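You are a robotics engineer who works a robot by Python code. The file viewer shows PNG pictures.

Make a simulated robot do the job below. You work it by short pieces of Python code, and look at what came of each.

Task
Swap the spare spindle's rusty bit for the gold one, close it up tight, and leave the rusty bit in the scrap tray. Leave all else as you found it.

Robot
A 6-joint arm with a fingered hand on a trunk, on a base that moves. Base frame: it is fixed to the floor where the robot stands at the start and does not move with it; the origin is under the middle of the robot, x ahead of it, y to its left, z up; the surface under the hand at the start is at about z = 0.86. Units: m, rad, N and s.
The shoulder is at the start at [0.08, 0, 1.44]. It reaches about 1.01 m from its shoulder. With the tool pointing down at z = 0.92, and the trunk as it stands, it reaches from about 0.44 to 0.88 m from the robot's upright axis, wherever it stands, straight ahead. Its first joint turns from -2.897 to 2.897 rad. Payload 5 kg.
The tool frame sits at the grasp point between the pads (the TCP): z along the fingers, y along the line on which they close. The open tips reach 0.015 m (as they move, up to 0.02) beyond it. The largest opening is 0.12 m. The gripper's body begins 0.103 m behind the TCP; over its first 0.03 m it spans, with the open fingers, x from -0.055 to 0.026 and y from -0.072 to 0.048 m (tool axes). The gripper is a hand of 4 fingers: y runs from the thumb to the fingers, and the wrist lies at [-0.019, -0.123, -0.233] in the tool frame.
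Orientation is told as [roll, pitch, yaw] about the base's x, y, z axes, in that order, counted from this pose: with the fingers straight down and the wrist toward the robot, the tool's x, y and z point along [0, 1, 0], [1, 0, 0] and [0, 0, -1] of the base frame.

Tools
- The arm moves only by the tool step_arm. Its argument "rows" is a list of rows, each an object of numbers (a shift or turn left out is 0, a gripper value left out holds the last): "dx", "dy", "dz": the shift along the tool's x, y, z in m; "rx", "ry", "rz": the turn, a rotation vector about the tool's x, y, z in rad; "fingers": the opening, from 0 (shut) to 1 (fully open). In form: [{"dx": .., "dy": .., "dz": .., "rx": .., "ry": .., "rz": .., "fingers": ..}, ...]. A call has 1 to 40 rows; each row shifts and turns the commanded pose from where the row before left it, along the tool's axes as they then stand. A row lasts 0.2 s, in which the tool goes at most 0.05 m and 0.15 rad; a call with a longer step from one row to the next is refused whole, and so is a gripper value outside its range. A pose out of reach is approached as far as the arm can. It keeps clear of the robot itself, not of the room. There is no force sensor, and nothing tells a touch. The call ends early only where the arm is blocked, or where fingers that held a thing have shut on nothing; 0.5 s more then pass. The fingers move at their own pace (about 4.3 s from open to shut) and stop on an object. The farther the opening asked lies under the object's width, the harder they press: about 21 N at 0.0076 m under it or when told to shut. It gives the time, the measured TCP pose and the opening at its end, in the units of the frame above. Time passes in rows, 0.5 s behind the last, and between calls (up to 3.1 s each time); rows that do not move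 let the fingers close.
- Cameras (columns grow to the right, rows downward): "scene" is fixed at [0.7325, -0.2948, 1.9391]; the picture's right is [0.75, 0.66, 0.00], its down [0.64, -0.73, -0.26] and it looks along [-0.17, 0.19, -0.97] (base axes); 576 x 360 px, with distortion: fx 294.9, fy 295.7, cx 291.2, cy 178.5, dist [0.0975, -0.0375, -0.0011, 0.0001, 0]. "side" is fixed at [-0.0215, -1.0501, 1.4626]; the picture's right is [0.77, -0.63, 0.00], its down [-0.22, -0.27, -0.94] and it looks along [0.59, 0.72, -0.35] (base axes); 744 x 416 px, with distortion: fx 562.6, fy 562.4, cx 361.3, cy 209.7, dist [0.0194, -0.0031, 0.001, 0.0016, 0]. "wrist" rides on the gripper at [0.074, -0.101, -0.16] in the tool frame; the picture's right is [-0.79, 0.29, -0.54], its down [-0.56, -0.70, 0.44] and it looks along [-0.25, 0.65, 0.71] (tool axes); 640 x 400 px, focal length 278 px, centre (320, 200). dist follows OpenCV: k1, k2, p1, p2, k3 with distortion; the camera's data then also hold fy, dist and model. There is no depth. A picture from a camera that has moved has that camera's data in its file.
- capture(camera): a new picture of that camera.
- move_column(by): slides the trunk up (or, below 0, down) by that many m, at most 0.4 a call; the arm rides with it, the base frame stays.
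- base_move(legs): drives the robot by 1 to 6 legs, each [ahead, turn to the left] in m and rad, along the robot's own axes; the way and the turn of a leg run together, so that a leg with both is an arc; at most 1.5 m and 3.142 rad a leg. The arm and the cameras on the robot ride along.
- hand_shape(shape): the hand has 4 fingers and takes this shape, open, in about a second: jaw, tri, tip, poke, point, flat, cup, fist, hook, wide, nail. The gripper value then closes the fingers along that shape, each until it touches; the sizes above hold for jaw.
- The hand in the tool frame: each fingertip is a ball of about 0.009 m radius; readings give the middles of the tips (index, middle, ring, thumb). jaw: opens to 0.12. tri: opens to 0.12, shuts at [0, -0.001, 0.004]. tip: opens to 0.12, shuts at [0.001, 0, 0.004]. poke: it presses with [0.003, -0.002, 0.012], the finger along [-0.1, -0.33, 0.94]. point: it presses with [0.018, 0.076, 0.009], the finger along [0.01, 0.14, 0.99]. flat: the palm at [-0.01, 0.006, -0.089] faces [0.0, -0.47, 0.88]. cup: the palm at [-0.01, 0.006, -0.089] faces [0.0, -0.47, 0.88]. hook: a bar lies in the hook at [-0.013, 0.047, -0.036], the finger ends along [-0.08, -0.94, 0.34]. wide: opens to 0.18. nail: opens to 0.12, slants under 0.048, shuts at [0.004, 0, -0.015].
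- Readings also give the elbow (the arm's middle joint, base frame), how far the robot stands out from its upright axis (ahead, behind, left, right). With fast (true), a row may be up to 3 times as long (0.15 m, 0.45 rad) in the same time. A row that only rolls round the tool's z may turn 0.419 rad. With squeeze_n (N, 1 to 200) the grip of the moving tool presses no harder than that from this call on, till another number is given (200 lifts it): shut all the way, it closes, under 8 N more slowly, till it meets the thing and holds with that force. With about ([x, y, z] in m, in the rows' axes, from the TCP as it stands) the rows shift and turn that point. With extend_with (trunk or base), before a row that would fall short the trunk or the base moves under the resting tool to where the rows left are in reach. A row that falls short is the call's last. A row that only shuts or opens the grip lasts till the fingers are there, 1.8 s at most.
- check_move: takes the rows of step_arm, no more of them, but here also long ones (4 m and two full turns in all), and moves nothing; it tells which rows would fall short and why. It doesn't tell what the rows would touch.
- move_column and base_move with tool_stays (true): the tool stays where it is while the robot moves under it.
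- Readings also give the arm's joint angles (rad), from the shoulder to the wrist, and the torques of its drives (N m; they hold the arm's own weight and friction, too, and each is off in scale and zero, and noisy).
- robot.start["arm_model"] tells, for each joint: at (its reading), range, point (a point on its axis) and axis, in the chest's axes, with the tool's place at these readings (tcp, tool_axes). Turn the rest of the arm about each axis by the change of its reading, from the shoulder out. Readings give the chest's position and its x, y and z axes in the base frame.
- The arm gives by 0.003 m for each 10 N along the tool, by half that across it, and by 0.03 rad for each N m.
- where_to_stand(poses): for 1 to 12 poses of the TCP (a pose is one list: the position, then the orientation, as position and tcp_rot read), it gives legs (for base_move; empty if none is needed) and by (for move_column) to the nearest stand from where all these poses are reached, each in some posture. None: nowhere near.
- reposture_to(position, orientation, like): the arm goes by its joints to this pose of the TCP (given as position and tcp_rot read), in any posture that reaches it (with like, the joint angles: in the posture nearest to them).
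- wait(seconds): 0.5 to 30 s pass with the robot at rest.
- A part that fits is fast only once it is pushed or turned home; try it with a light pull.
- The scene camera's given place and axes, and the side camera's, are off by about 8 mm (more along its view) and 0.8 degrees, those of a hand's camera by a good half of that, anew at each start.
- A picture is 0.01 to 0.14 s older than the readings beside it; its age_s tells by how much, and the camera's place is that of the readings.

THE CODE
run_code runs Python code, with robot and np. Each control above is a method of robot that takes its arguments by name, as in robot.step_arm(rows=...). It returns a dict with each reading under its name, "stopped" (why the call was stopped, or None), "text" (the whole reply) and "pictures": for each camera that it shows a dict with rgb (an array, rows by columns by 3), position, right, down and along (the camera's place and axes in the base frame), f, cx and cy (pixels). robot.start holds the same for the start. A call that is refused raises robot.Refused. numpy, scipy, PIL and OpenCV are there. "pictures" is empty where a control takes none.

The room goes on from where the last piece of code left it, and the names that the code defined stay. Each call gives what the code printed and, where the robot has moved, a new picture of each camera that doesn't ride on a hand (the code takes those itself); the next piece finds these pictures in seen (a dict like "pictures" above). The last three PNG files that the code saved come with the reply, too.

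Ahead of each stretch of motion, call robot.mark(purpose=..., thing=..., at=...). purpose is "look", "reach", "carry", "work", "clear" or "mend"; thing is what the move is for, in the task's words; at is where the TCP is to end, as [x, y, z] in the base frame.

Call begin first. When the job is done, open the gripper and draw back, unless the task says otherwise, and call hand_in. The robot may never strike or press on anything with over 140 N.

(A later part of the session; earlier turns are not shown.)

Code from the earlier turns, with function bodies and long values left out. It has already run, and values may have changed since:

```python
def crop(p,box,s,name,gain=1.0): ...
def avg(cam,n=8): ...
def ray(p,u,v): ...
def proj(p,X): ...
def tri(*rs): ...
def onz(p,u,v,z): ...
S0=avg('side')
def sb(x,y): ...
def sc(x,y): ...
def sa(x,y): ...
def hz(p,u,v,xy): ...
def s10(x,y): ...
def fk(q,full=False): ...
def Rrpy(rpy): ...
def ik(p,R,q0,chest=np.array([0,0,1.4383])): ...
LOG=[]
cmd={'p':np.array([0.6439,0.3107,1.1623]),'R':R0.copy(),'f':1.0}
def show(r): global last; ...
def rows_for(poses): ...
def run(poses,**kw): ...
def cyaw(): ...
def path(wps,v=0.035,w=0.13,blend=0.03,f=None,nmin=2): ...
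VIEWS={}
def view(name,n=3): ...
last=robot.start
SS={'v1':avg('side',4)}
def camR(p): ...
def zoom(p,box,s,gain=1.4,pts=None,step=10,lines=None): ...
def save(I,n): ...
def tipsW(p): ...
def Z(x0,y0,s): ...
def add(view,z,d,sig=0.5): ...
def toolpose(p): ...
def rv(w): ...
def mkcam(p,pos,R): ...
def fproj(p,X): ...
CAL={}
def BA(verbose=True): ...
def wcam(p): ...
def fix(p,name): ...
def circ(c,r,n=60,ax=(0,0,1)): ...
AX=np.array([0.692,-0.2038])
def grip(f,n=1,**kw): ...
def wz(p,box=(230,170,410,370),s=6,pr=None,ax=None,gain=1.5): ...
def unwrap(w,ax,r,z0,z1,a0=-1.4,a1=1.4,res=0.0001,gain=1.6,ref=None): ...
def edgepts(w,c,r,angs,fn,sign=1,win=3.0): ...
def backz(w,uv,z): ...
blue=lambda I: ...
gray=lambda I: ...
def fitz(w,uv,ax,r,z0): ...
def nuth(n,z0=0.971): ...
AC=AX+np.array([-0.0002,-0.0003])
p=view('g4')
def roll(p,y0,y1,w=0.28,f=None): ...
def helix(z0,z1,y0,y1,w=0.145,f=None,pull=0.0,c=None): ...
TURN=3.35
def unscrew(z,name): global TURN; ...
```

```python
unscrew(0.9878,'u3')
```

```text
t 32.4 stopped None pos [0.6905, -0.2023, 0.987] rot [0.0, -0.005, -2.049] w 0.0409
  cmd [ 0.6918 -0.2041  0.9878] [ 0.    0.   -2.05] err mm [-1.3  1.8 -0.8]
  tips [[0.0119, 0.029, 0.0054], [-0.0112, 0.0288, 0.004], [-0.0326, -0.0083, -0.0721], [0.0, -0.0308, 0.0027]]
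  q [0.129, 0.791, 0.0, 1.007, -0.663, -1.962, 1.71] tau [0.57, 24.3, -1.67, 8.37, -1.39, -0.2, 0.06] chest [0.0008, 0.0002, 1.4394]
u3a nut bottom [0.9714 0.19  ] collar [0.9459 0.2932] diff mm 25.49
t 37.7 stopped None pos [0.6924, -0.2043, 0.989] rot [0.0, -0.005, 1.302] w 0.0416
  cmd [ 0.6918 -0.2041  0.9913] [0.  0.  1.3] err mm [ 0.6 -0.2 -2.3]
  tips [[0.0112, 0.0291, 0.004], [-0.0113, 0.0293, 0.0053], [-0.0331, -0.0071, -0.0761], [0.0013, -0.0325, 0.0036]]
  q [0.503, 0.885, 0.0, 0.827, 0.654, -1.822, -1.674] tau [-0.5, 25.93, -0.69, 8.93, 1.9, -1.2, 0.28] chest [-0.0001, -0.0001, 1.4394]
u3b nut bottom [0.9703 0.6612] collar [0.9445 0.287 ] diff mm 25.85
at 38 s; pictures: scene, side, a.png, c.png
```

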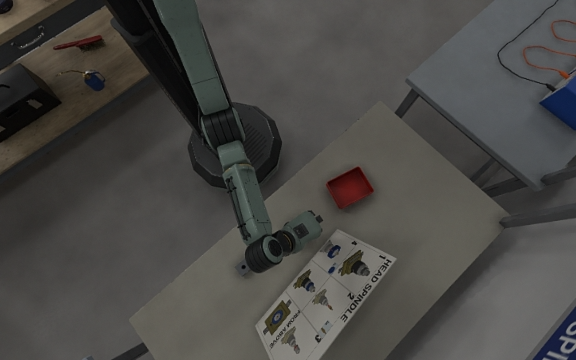

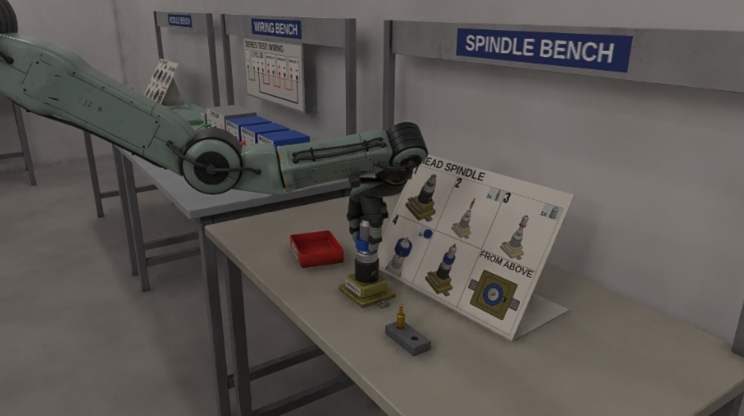

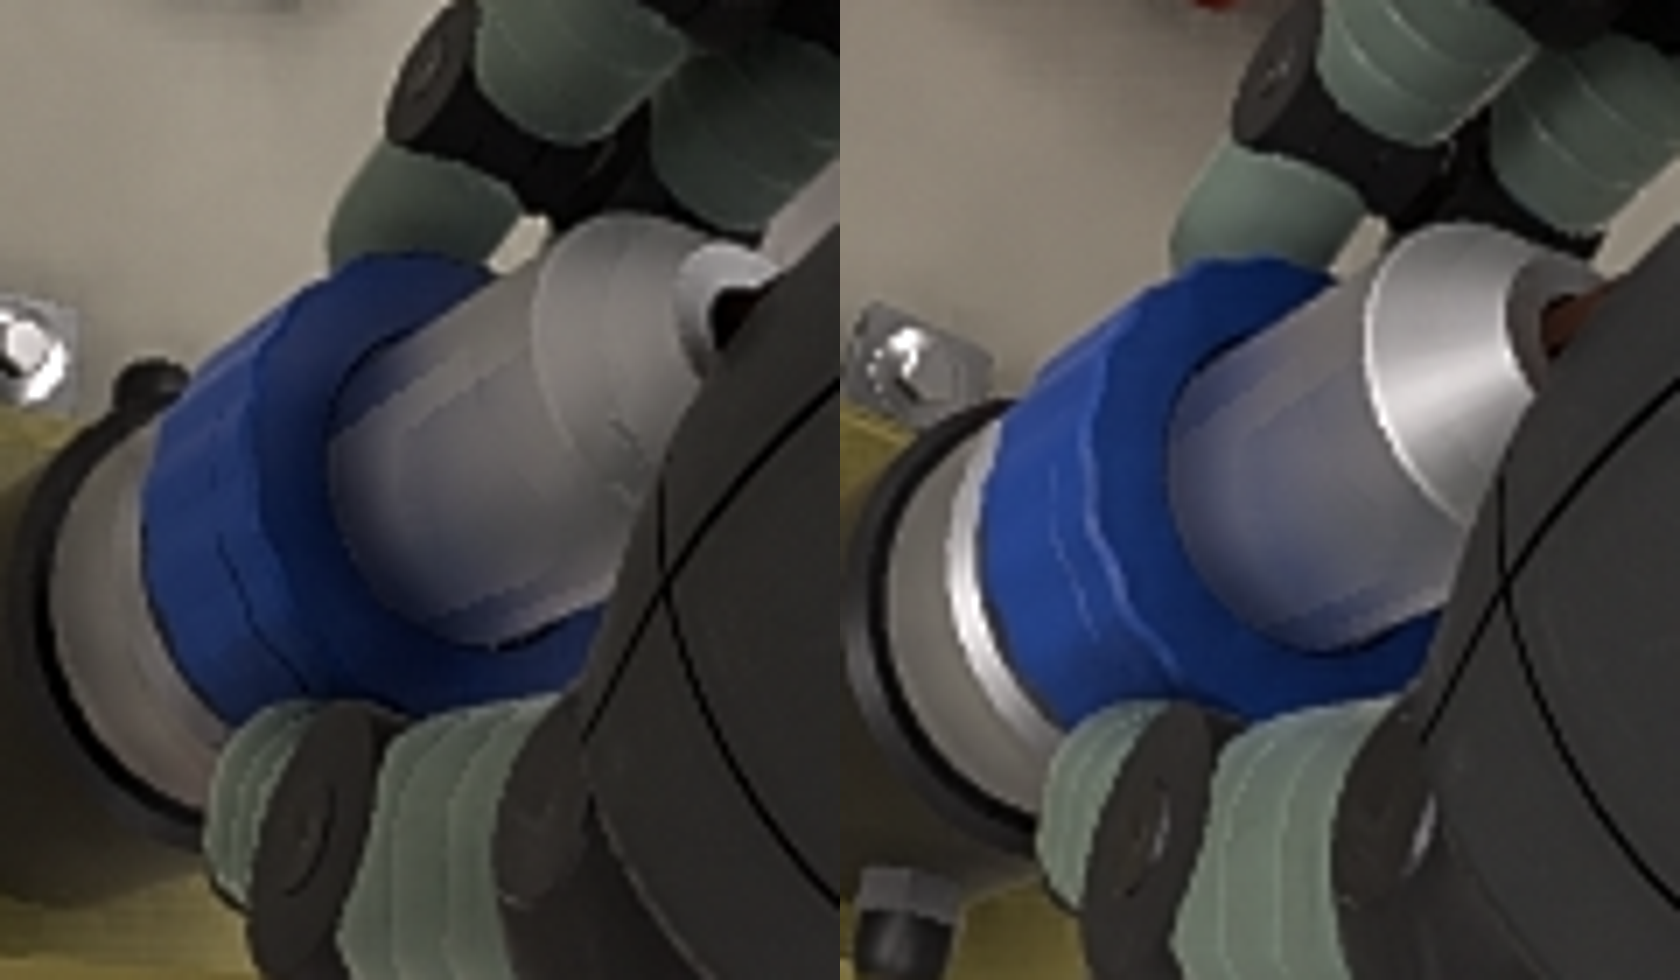

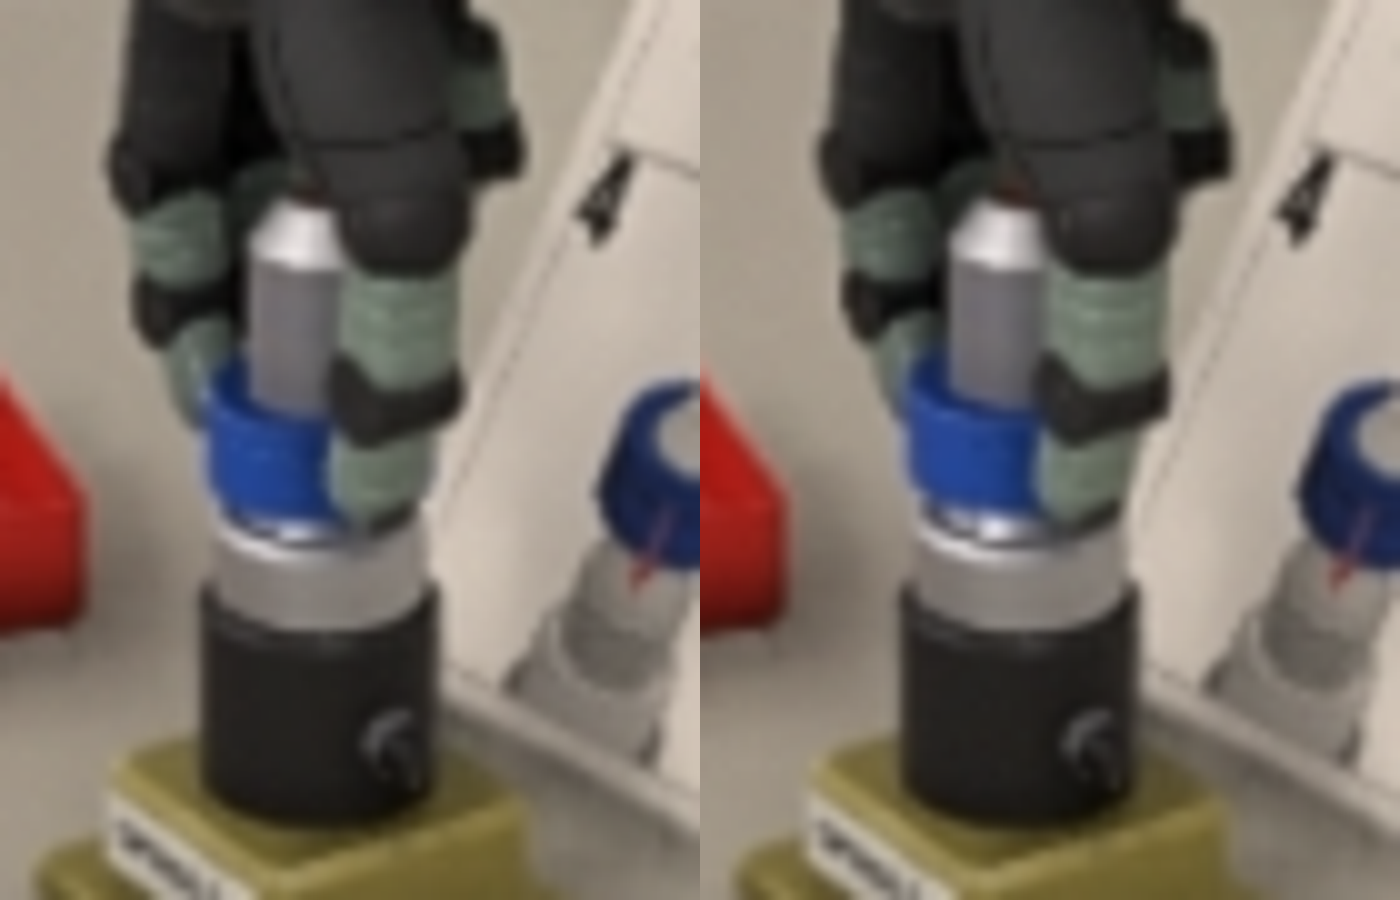

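```python
for l in LOG: print(l['time_s'],fk(l['joint angles'])[0]+[0.0001,-0.0002,1.4383],l['position'])
def sidenut(s):
    B=blue(s['rgb'].astype(float));o=[]
    for u in (361,362,363,364):
        col=B[232:258,u];m=np.median(col[11:16]);ys=np.arange(232,258)
        top=243.5-np.clip(col[:12]/m,0,1)[3:].sum();bot=243.5+np.clip(col[12:21]/m,0,1).sum();o.append((top,bot))
    return np.mean(o,0)
for n,s in [('0',S0)]+[(k,SS[k]) for k in ['v1','v2','g3','g4','u2','u3']]: print(n,sidenut(s),(sidenut(S0)-sidenut(s))*2.3)
def nuttop(n,z0=0.995):
    w=wcam(VIEWS[n]);an=np.linspace(-0.6,0.6,25)
    a=fitz(w,edgepts(w,np.r_[AX,z0],0.0147,an,blue,1,5),AX,0.0147,z0)
    b=fitz(w,edgepts(w,np.r_[AX,0.947],0.023,an,gray,-1,3),AX,0.023,0.948)
    print(n,'nut top',np.array(a),'collar',np.array(b),'diff mm',round((a[0]-b[0])*1e3,2))
for n in ['v3','g1','g2','g3','g4','u2a','u2b','u3a','u3b']: nuttop(n)
```

```text
0.9 [0.6435 0.3112 1.1625] [0.6439, 0.3109, 1.1628]
3.8 [ 0.6754 -0.0597  1.1293] [0.6755, -0.0598, 1.1302]
5.5 [ 0.6899 -0.2036  1.0654] [0.6896, -0.2026, 1.0669]
7.2 [ 0.6921 -0.2043  0.9866] [0.6918, -0.2035, 0.9871]
8.9 [ 0.6918 -0.2043  0.9856] [0.6912, -0.2037, 0.9873]
11.2 [ 0.6933 -0.2033  0.9869] [0.6934, -0.2029, 0.9886]
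15.0 [ 0.6909 -0.2041  0.9861] [0.6913, -0.2042, 0.9888]
15.7 [ 0.6908 -0.2043  0.9884] [0.6911, -0.2041, 0.9893]
21.3 [ 0.6917 -0.204   0.9869] [0.6913, -0.2025, 0.988]
26.7 [ 0.6929 -0.2049  0.9889] [0.6934, -0.204, 0.989]
32.4 [ 0.6912 -0.2038  0.9862] [0.6905, -0.2023, 0.987]
37.7 [ 0.6921 -0.2044  0.9876] [0.6924, -0.2043, 0.989]
0 [241.3803 251.7131] [0. 0.]
v1 [241.3751 251.7036] [0.012 0.022]
v2 [241.3933 251.6867] [-0.0298  0.0608]
g3 [240.9425 251.2658] [1.007  1.0289]
g4 [240.9288 251.169 ] [1.0385 1.2516]
u2 [240.5132 250.7732] [1.9943 2.1617]
u3 [240.0853 250.3394] [2.9785 3.1596]
v3 nut top [0.99  0.112] collar [0.9458 0.1914] diff mm 44.15
g1 nut top [0.9899 0.151 ] collar [0.9457 0.1728] diff mm 44.11
g2 nut top [0.9916 0.3841] collar [0.9475 0.3221] diff mm 44.08
g3 nut top [0.9907 0.4878] collar [0.946  0.4151] diff mm 44.75
g4 nut top [0.9542 2.6006] collar [0.943  0.3061] diff mm 11.14
u2a nut top [0.9912 0.1901] collar [0.947  0.3091] diff mm 44.24
u2b nut top [0.9921 0.6284] collar [0.9458 0.6131] diff mm 46.38
u3a nut top [0.9917 0.2285] collar [0.9464 0.3192] diff mm 45.36
u3b nut top [0.9523 2.6453] collar [0.9436 0.3691] diff mm 8.66
at 38 s; pictures: none, as the robot has not moved
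```

```python
unscrew(0.991,'u4');print((sidenut(S0)-sidenut(SS['u4']))*2.3)
```

```text
t 43.6 stopped None pos [0.6923, -0.2048, 0.9887] rot [0.002, -0.001, -2.052] w 0.0409
  cmd [ 0.6918 -0.2041  0.991 ] [ 0.    0.   -2.05] err mm [ 0.5 -0.7 -2.3]
  tips [[0.0119, 0.0284, 0.0051], [-0.0115, 0.0287, 0.0045], [-0.0338, -0.0084, -0.0724], [0.0003, -0.0318, 0.0024]]
  q [0.131, 0.792, 0.0, 1.012, -0.661, -1.963, 1.709] tau [-0.22, 24.99, -1.16, 8.85, -1.19, -0.08, 0.07] chest [0.0003, -0.0007, 1.4401]
u4a nut bottom [0.9732 0.4392] collar [0.947  0.4677] diff mm 26.24
t 49.1 stopped None pos [0.6922, -0.2043, 0.9898] rot [-0.001, -0.003, 1.306] w 0.0412
  cmd [ 0.6918 -0.2041  0.9945] [0.  0.  1.3] err mm [ 0.4 -0.2 -4.7]
  tips [[0.011, 0.0287, 0.0053], [-0.012, 0.0296, 0.0049], [-0.033, -0.0048, -0.0772], [0.0011, -0.0321, 0.0029]]
  q [0.503, 0.885, 0.0, 0.836, 0.654, -1.831, -1.672] tau [-0.11, 29.03, -1.25, 9.51, 1.8, -0.09, 0.14] chest [0.0008, -0.0007, 1.4401]
u4b nut bottom [0.9727 0.2604] collar [0.9439 0.1394] diff mm 28.72
[3.8311 4.3046]
at 49 s; pictures: scene, side, a.png, c.png
```

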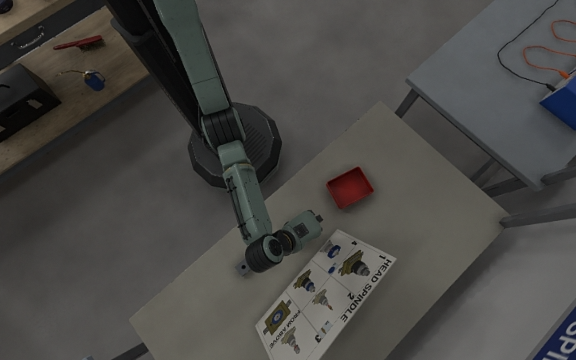

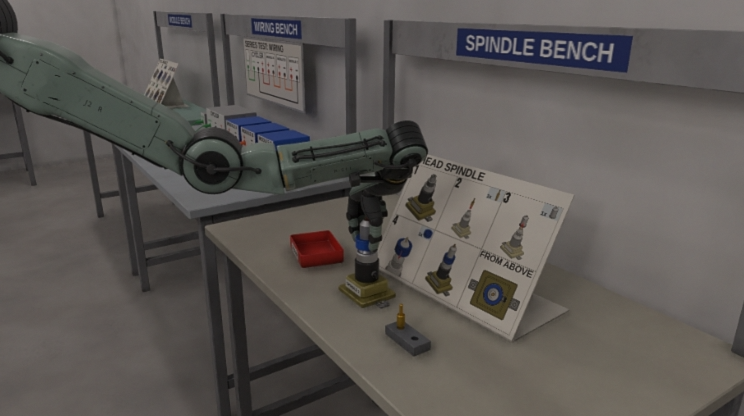

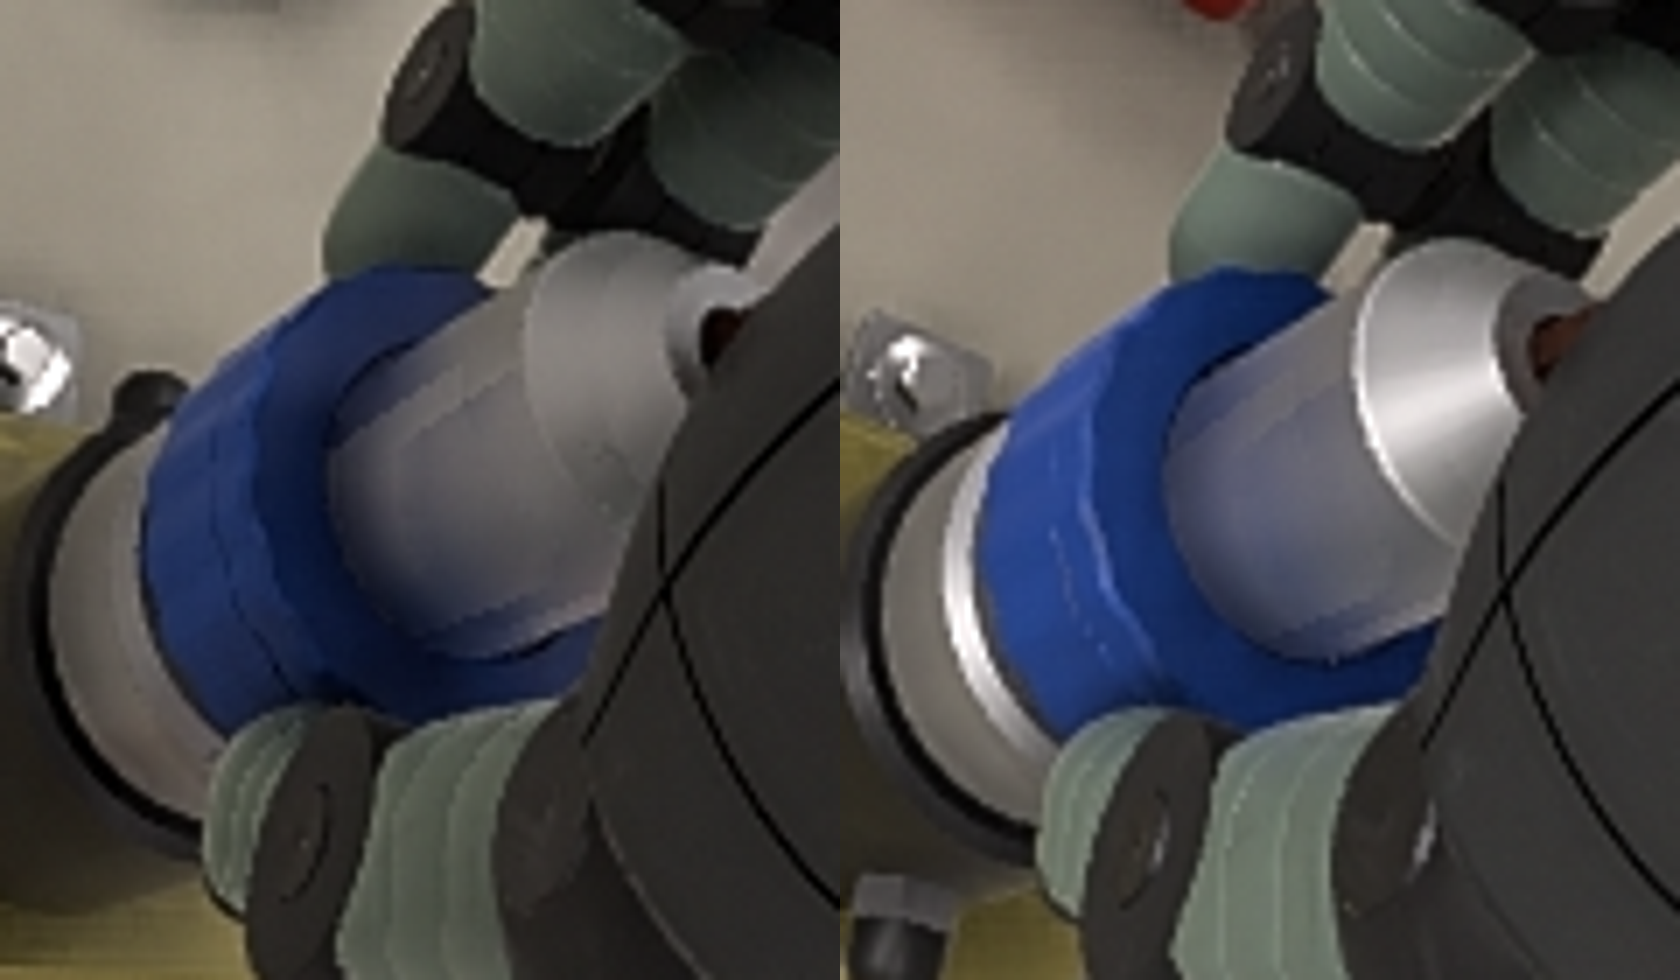

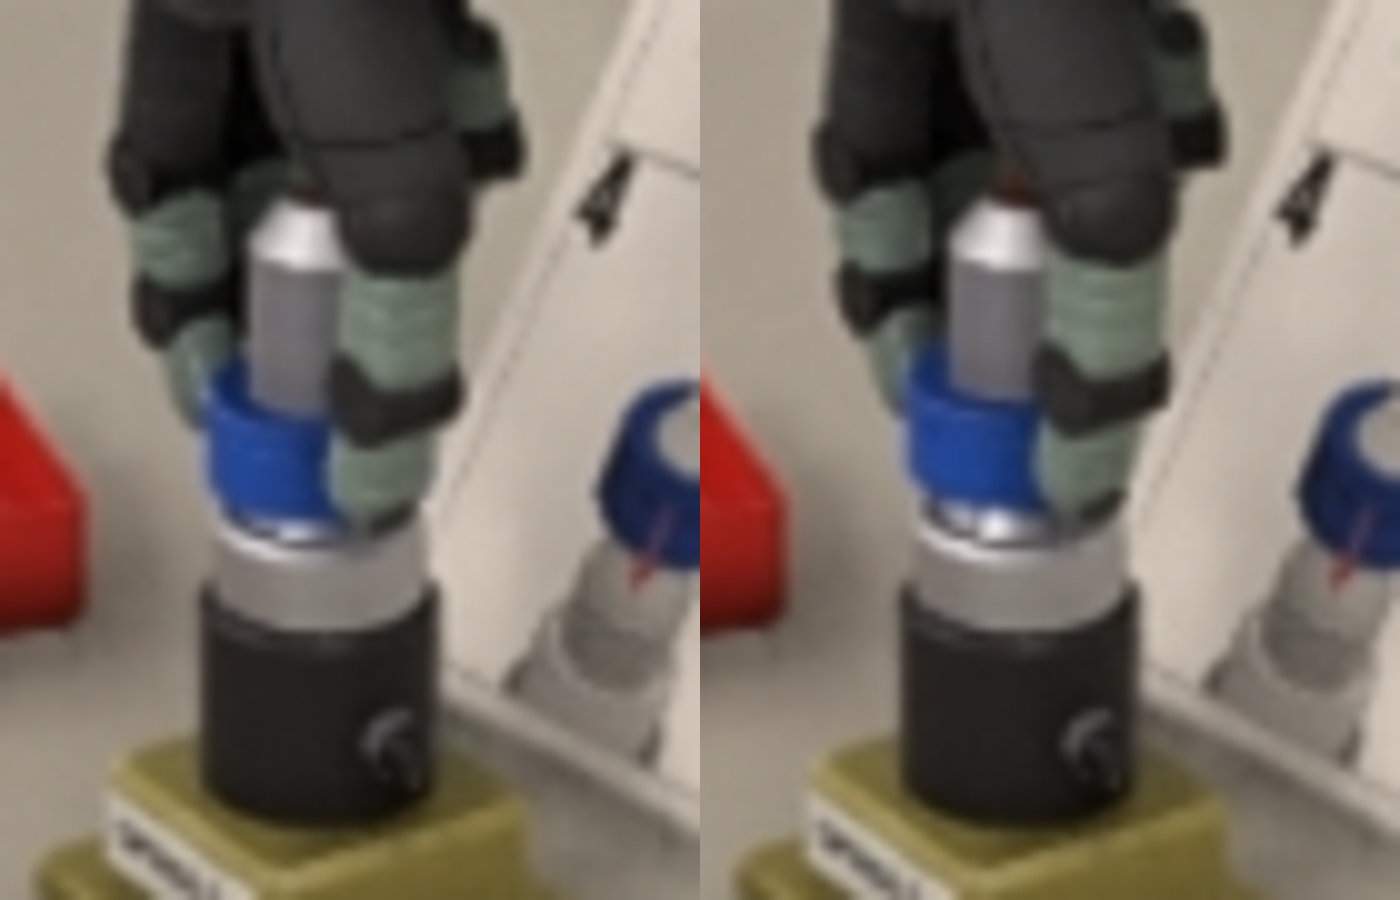

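```python
cmd['p'][2]=0.9905
unscrew(0.9905,'u5');print((sidenut(S0)-sidenut(SS['u5']))*2.3)
```

```text
t 55.3 stopped None pos [0.6933, -0.2036, 0.9927] rot [-0.003, -0.001, -2.047] w 0.0404
  cmd [ 0.6918 -0.2041  0.9905] [ 0.    0.   -2.05] err mm [1.5 0.5 2.2]
  tips [[0.0116, 0.0288, 0.0047], [-0.0116, 0.0286, 0.0049], [-0.0335, -0.0077, -0.0718], [-0.0001, -0.0313, 0.002]]
  q [0.131, 0.796, 0.0, 1.012, -0.661, -1.97, 1.703] tau [-0.09, 25.26, -1.16, 8.6, -0.98, -0.24, 0.08] chest [0.0003, -0.0008, 1.4401]
u5a nut bottom [0.9752 0.2771] collar [0.9476 0.3004] diff mm 27.63
t 60.7 stopped None pos [0.6916, -0.2044, 0.9931] rot [-0.002, -0.001, 1.303] w 0.0411
  cmd [ 0.6918 -0.2041  0.994 ] [0.  0.  1.3] err mm [-0.2 -0.3 -0.9]
  tips [[0.0105, 0.0296, 0.0054], [-0.0121, 0.0287, 0.0052], [-0.0331, -0.0056, -0.0786], [-0.0013, -0.0322, 0.0034]]
  q [0.503, 0.881, 0.0, 0.848, 0.654, -1.836, -1.662] tau [-1.27, 27.71, -1.15, 10.29, 2.27, -0.42, 0.15] chest [0.0008, -0.0007, 1.44]
u5b nut bottom [0.9743 0.2922] collar [0.9447 0.1494] diff mm 29.52
[5.4166 5.3186]
at 61 s; pictures: scene, side, a.png, c.png
```

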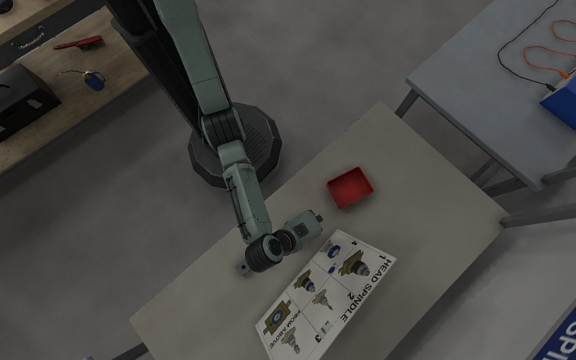

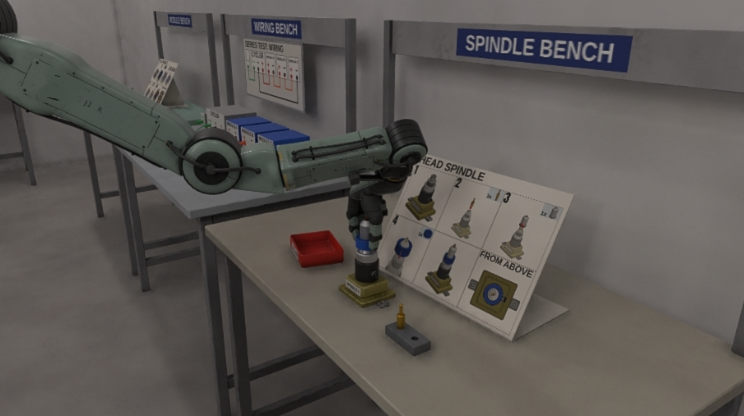

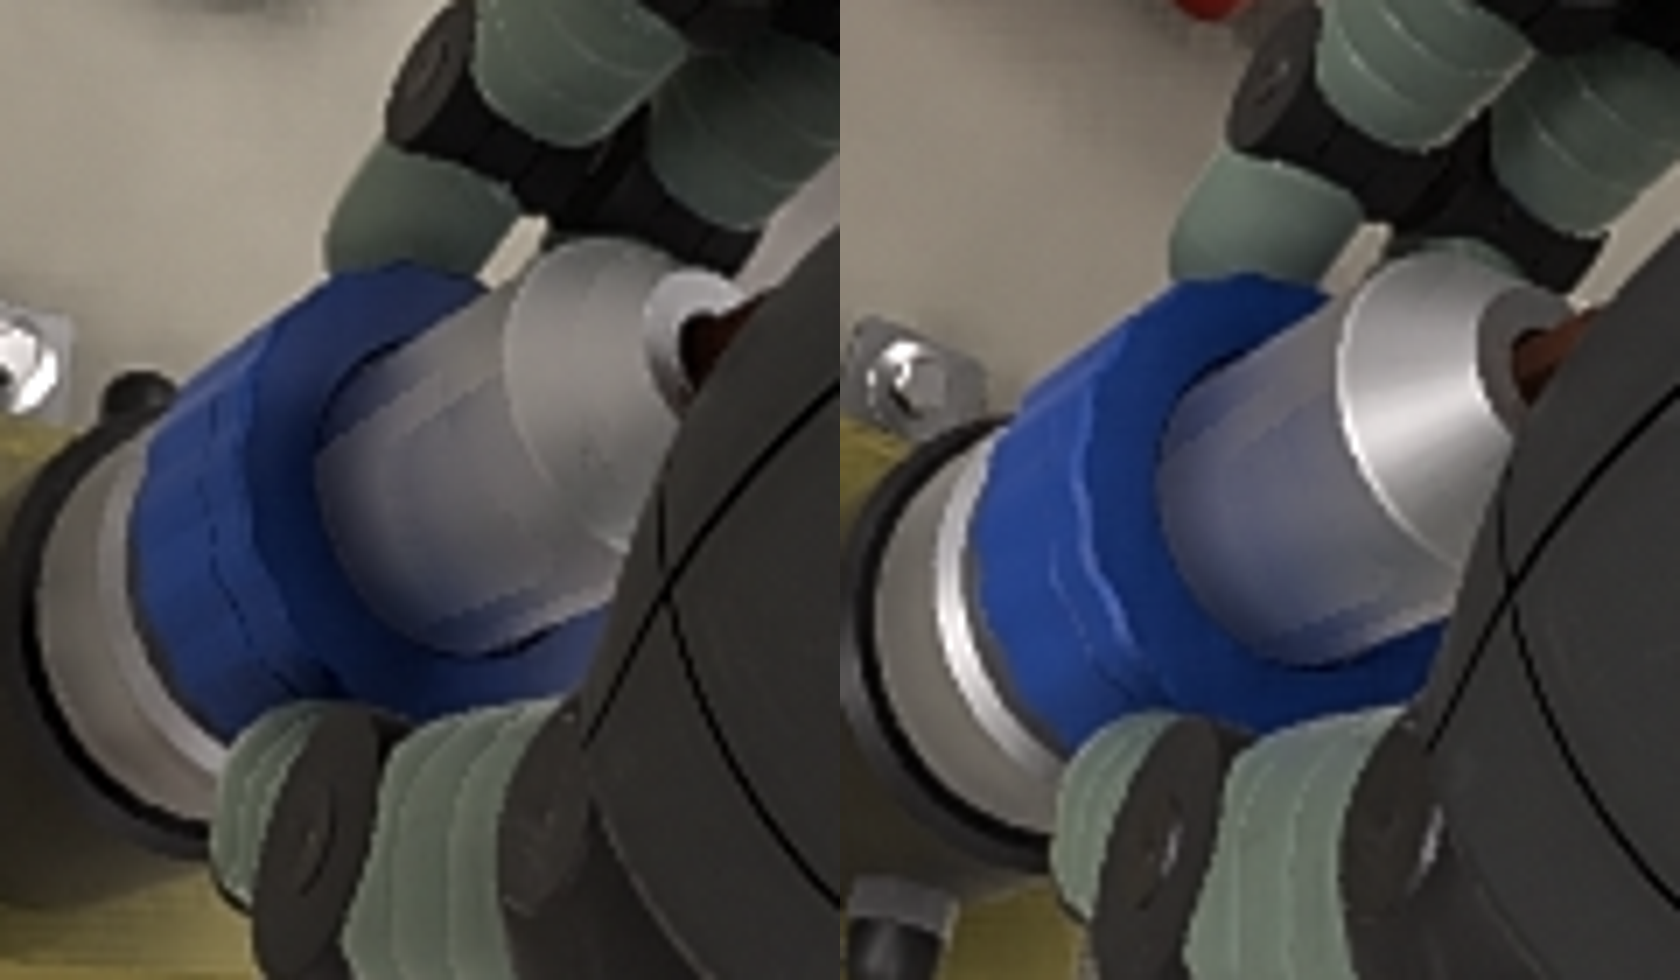

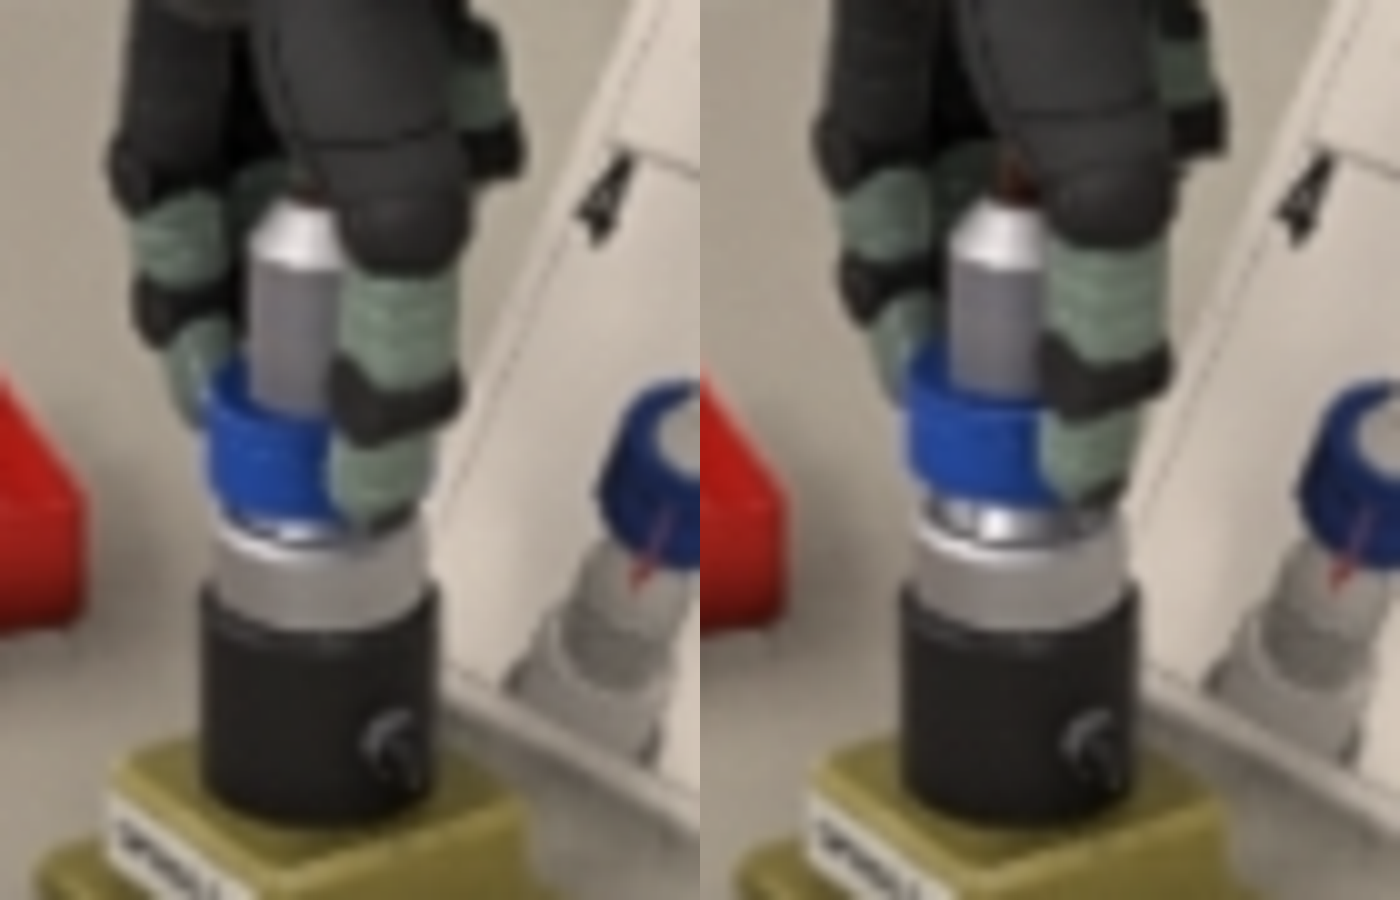

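```python
unscrew(0.9917,'u6');print((sidenut(S0)-sidenut(SS['u6']))*2.3)
```

```text
t 66.4 stopped None pos [0.6915, -0.2039, 0.9926] rot [0.003, -0.002, -2.054] w 0.042
  cmd [ 0.6918 -0.2041  0.9917] [ 0.    0.   -2.05] err mm [-0.3  0.2  0.9]
  tips [[0.0118, 0.0297, 0.0048], [-0.0114, 0.0286, 0.0046], [-0.0331, -0.0083, -0.0733], [-0.0001, -0.0308, 0.0028]]
  q [0.129, 0.792, 0.0, 1.023, -0.663, -1.972, 1.705] tau [0.44, 24.85, -1.21, 8.0, -1.57, 0.03, 0.14] chest [0.0002, -0.0003, 1.4401]
u6a nut bottom [0.9753 0.5908] collar [0.9462 0.5696] diff mm 29.17
t 71.9 stopped None pos [0.6928, -0.2048, 0.9949] rot [-0.003, -0.005, 1.304] w 0.0418
  cmd [ 0.6918 -0.2041  0.9952] [0.  0.  1.3] err mm [ 1.  -0.7 -0.3]
  tips [[0.0108, 0.029, 0.0041], [-0.0111, 0.0292, 0.005], [-0.033, -0.0047, -0.0773], [-0.0001, -0.032, 0.0029]]
  q [0.503, 0.887, 0.0, 0.841, 0.658, -1.836, -1.665] tau [-1.94, 24.78, -1.36, 8.1, 2.1, -0.78, 0.26] chest [0.0003, -0.0011, 1.4401]
u6b nut bottom [0.9773 0.2663] collar [0.9455 0.1865] diff mm 31.74
[6.9188 7.1613]
at 72 s; pictures: scene, side, a.png, c.png
```

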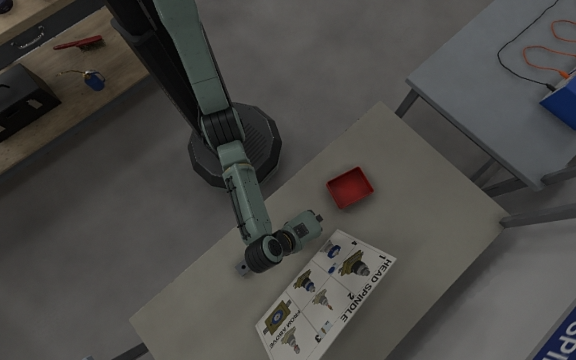

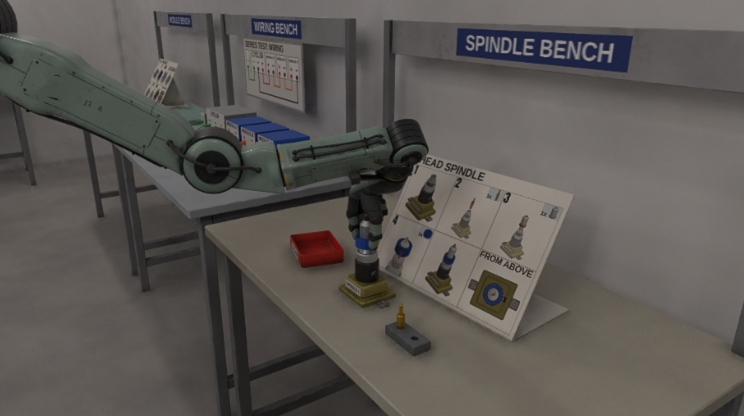

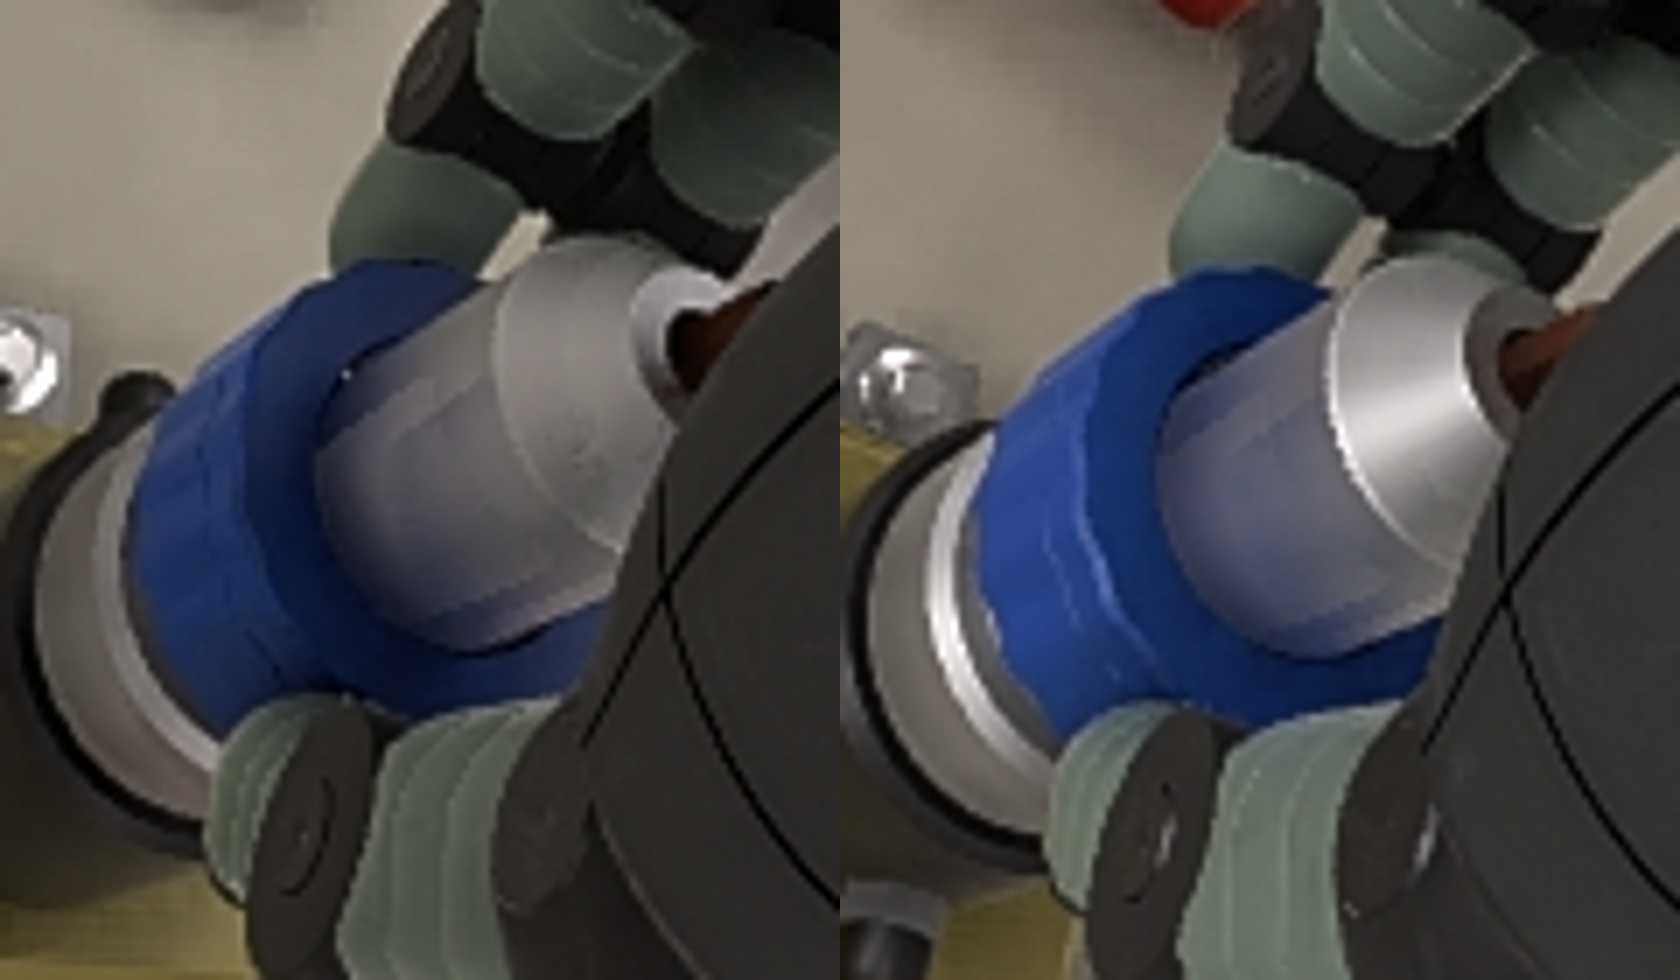

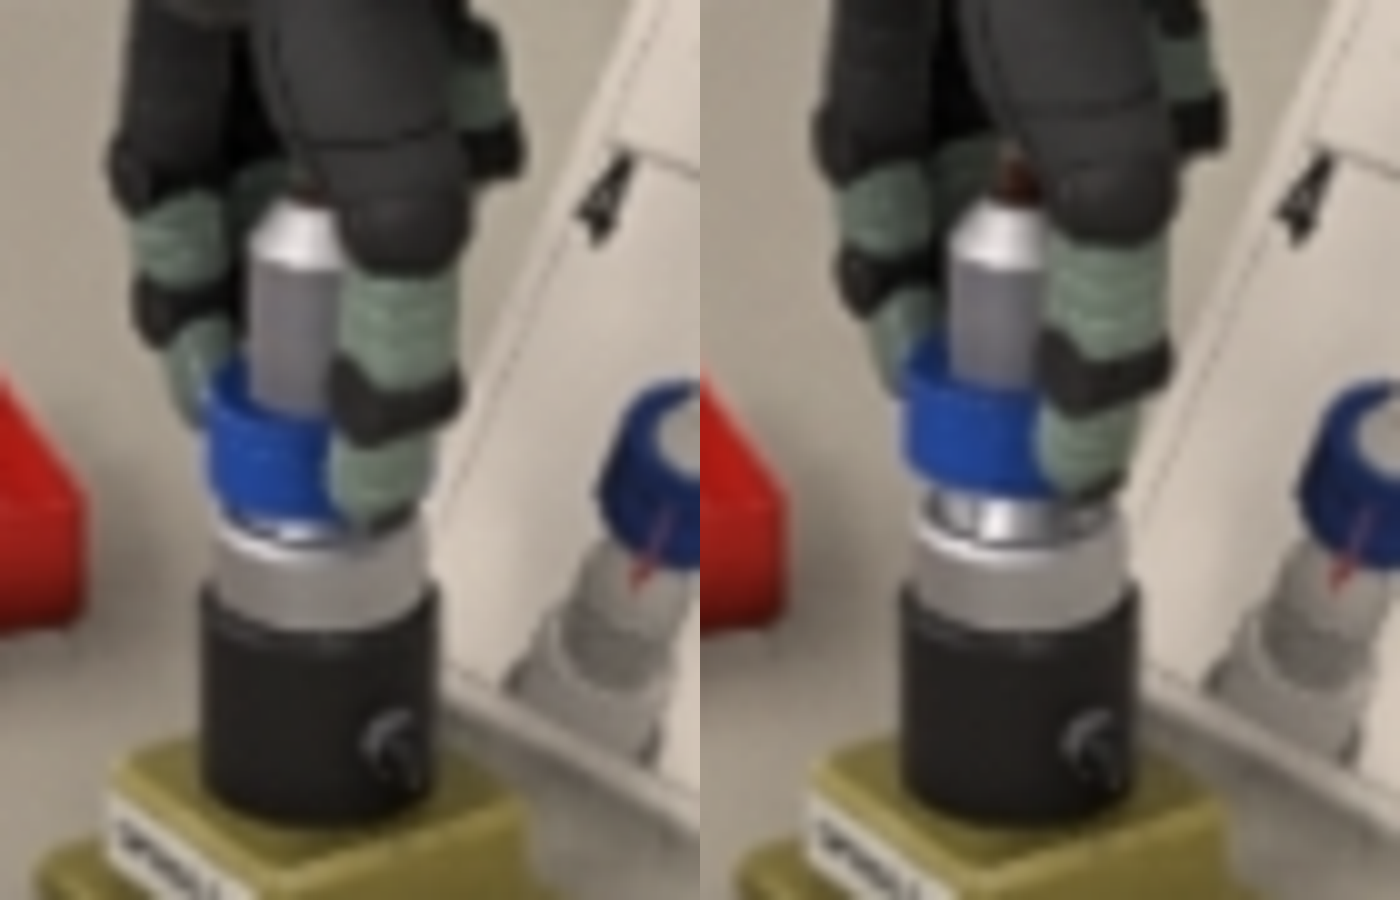

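```python
robot.mark(purpose='carry',thing='blue nut of the spare spindle',at=[0.60,-0.10,0.877])
r=run(path([(*AC,1.005,1.3)],v=0.003))
p=view('l1');SS['l1']=avg('side',4);print(toolpose(p)[0])
save(np.hstack([wz(VIEWS[n],(260,190,380,330),7) for n in ['u6b','l1']]),'a.png')
save(np.hstack([zoom(s,(335,200,405,290),10,1.7) for s in [SS['u6'],SS['l1']]]),'c.png')
c=CAL['cams']['scene']
print('table',onz(c,381,101,0.86),onz(c,130,319,0.86))
for n,a,b in [('gold tip',(727,627),(161,541)),('hole',(808,830),(118,584)),('tray c1',(62,213),(694,82)),('base corner',(493,625),(309,408)),('base c2',(693,560),(392,502)),('base c3',(352,522),(406,317)),('tray near',(122,338),(531,172)),('tray r',(381,295),(603,295)),('tray far',(292,183),(770,205))]:
    print(n,tri(ray(CAL['cams']['side'],*sb(*a)),ray(c,*sc(*b))))
```

```text
t 73.2 stopped None pos [0.6924, -0.2027, 1.0042] rot [-0.002, -0.005, 1.301] w 0.0419
  cmd [ 0.6918 -0.2041  1.005 ] [0.  0.  1.3] err mm [ 0.6  1.4 -0.8]
  tips [[0.0116, 0.0288, 0.0055], [-0.0111, 0.0292, 0.005], [-0.033, -0.0047, -0.0773], [0.0003, -0.0313, 0.0028]]
  q [0.503, 0.888, 0.0, 0.867, 0.661, -1.857, -1.642] tau [-1.07, 25.59, -1.15, 8.11, 1.64, -0.33, 0.12] chest [0.0003, -0.0006, 1.4401]
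[ 0.6925 -0.2034  1.005 ]
table [0.5995 0.4054 0.86  ] [ 0.4599 -0.7756  0.86  ]
gold tip (array([ 0.6341, -0.3754,  0.9315]), [np.float64(0.0006633366415951144), np.float64(0.000663336641594974)])
hole (array([ 0.6272, -0.4194,  0.8826]), [np.float64(0.0003304586695267627), np.float64(0.0003304586695267384)])
tray c1 (array([0.702 , 0.1188, 0.8944]), [np.float64(0.0001759046241821113), np.float64(0.0001759046241822206)])
base corner (array([ 0.6453, -0.2456,  0.8711]), [np.float64(8.338555865462404e-05), np.float64(8.3385558654611e-05)])
base c2 (array([ 0.7321, -0.255 ,  0.8711]), [np.float64(0.0002918604937996237), np.float64(0.00029186049379949106)])
base c3 (array([ 0.6551, -0.1507,  0.8694]), [np.float64(0.00029500752831450436), np.float64(0.00029500752831440147)])
tray near (array([ 0.6523, -0.0104,  0.8942]), [np.float64(0.004355658213076877), np.float64(0.0043556582130768896)])
tray r (array([ 0.7501, -0.0491,  0.8996]), [np.float64(0.00173520053668302), np.float64(0.0017352005366827491)])
tray far (array([0.7996, 0.0814, 0.8953]), [np.float64(0.0006752113944667781), np.float64(0.0006752113944669774)])
at 73 s; pictures: scene, side, a.png, c.png
```

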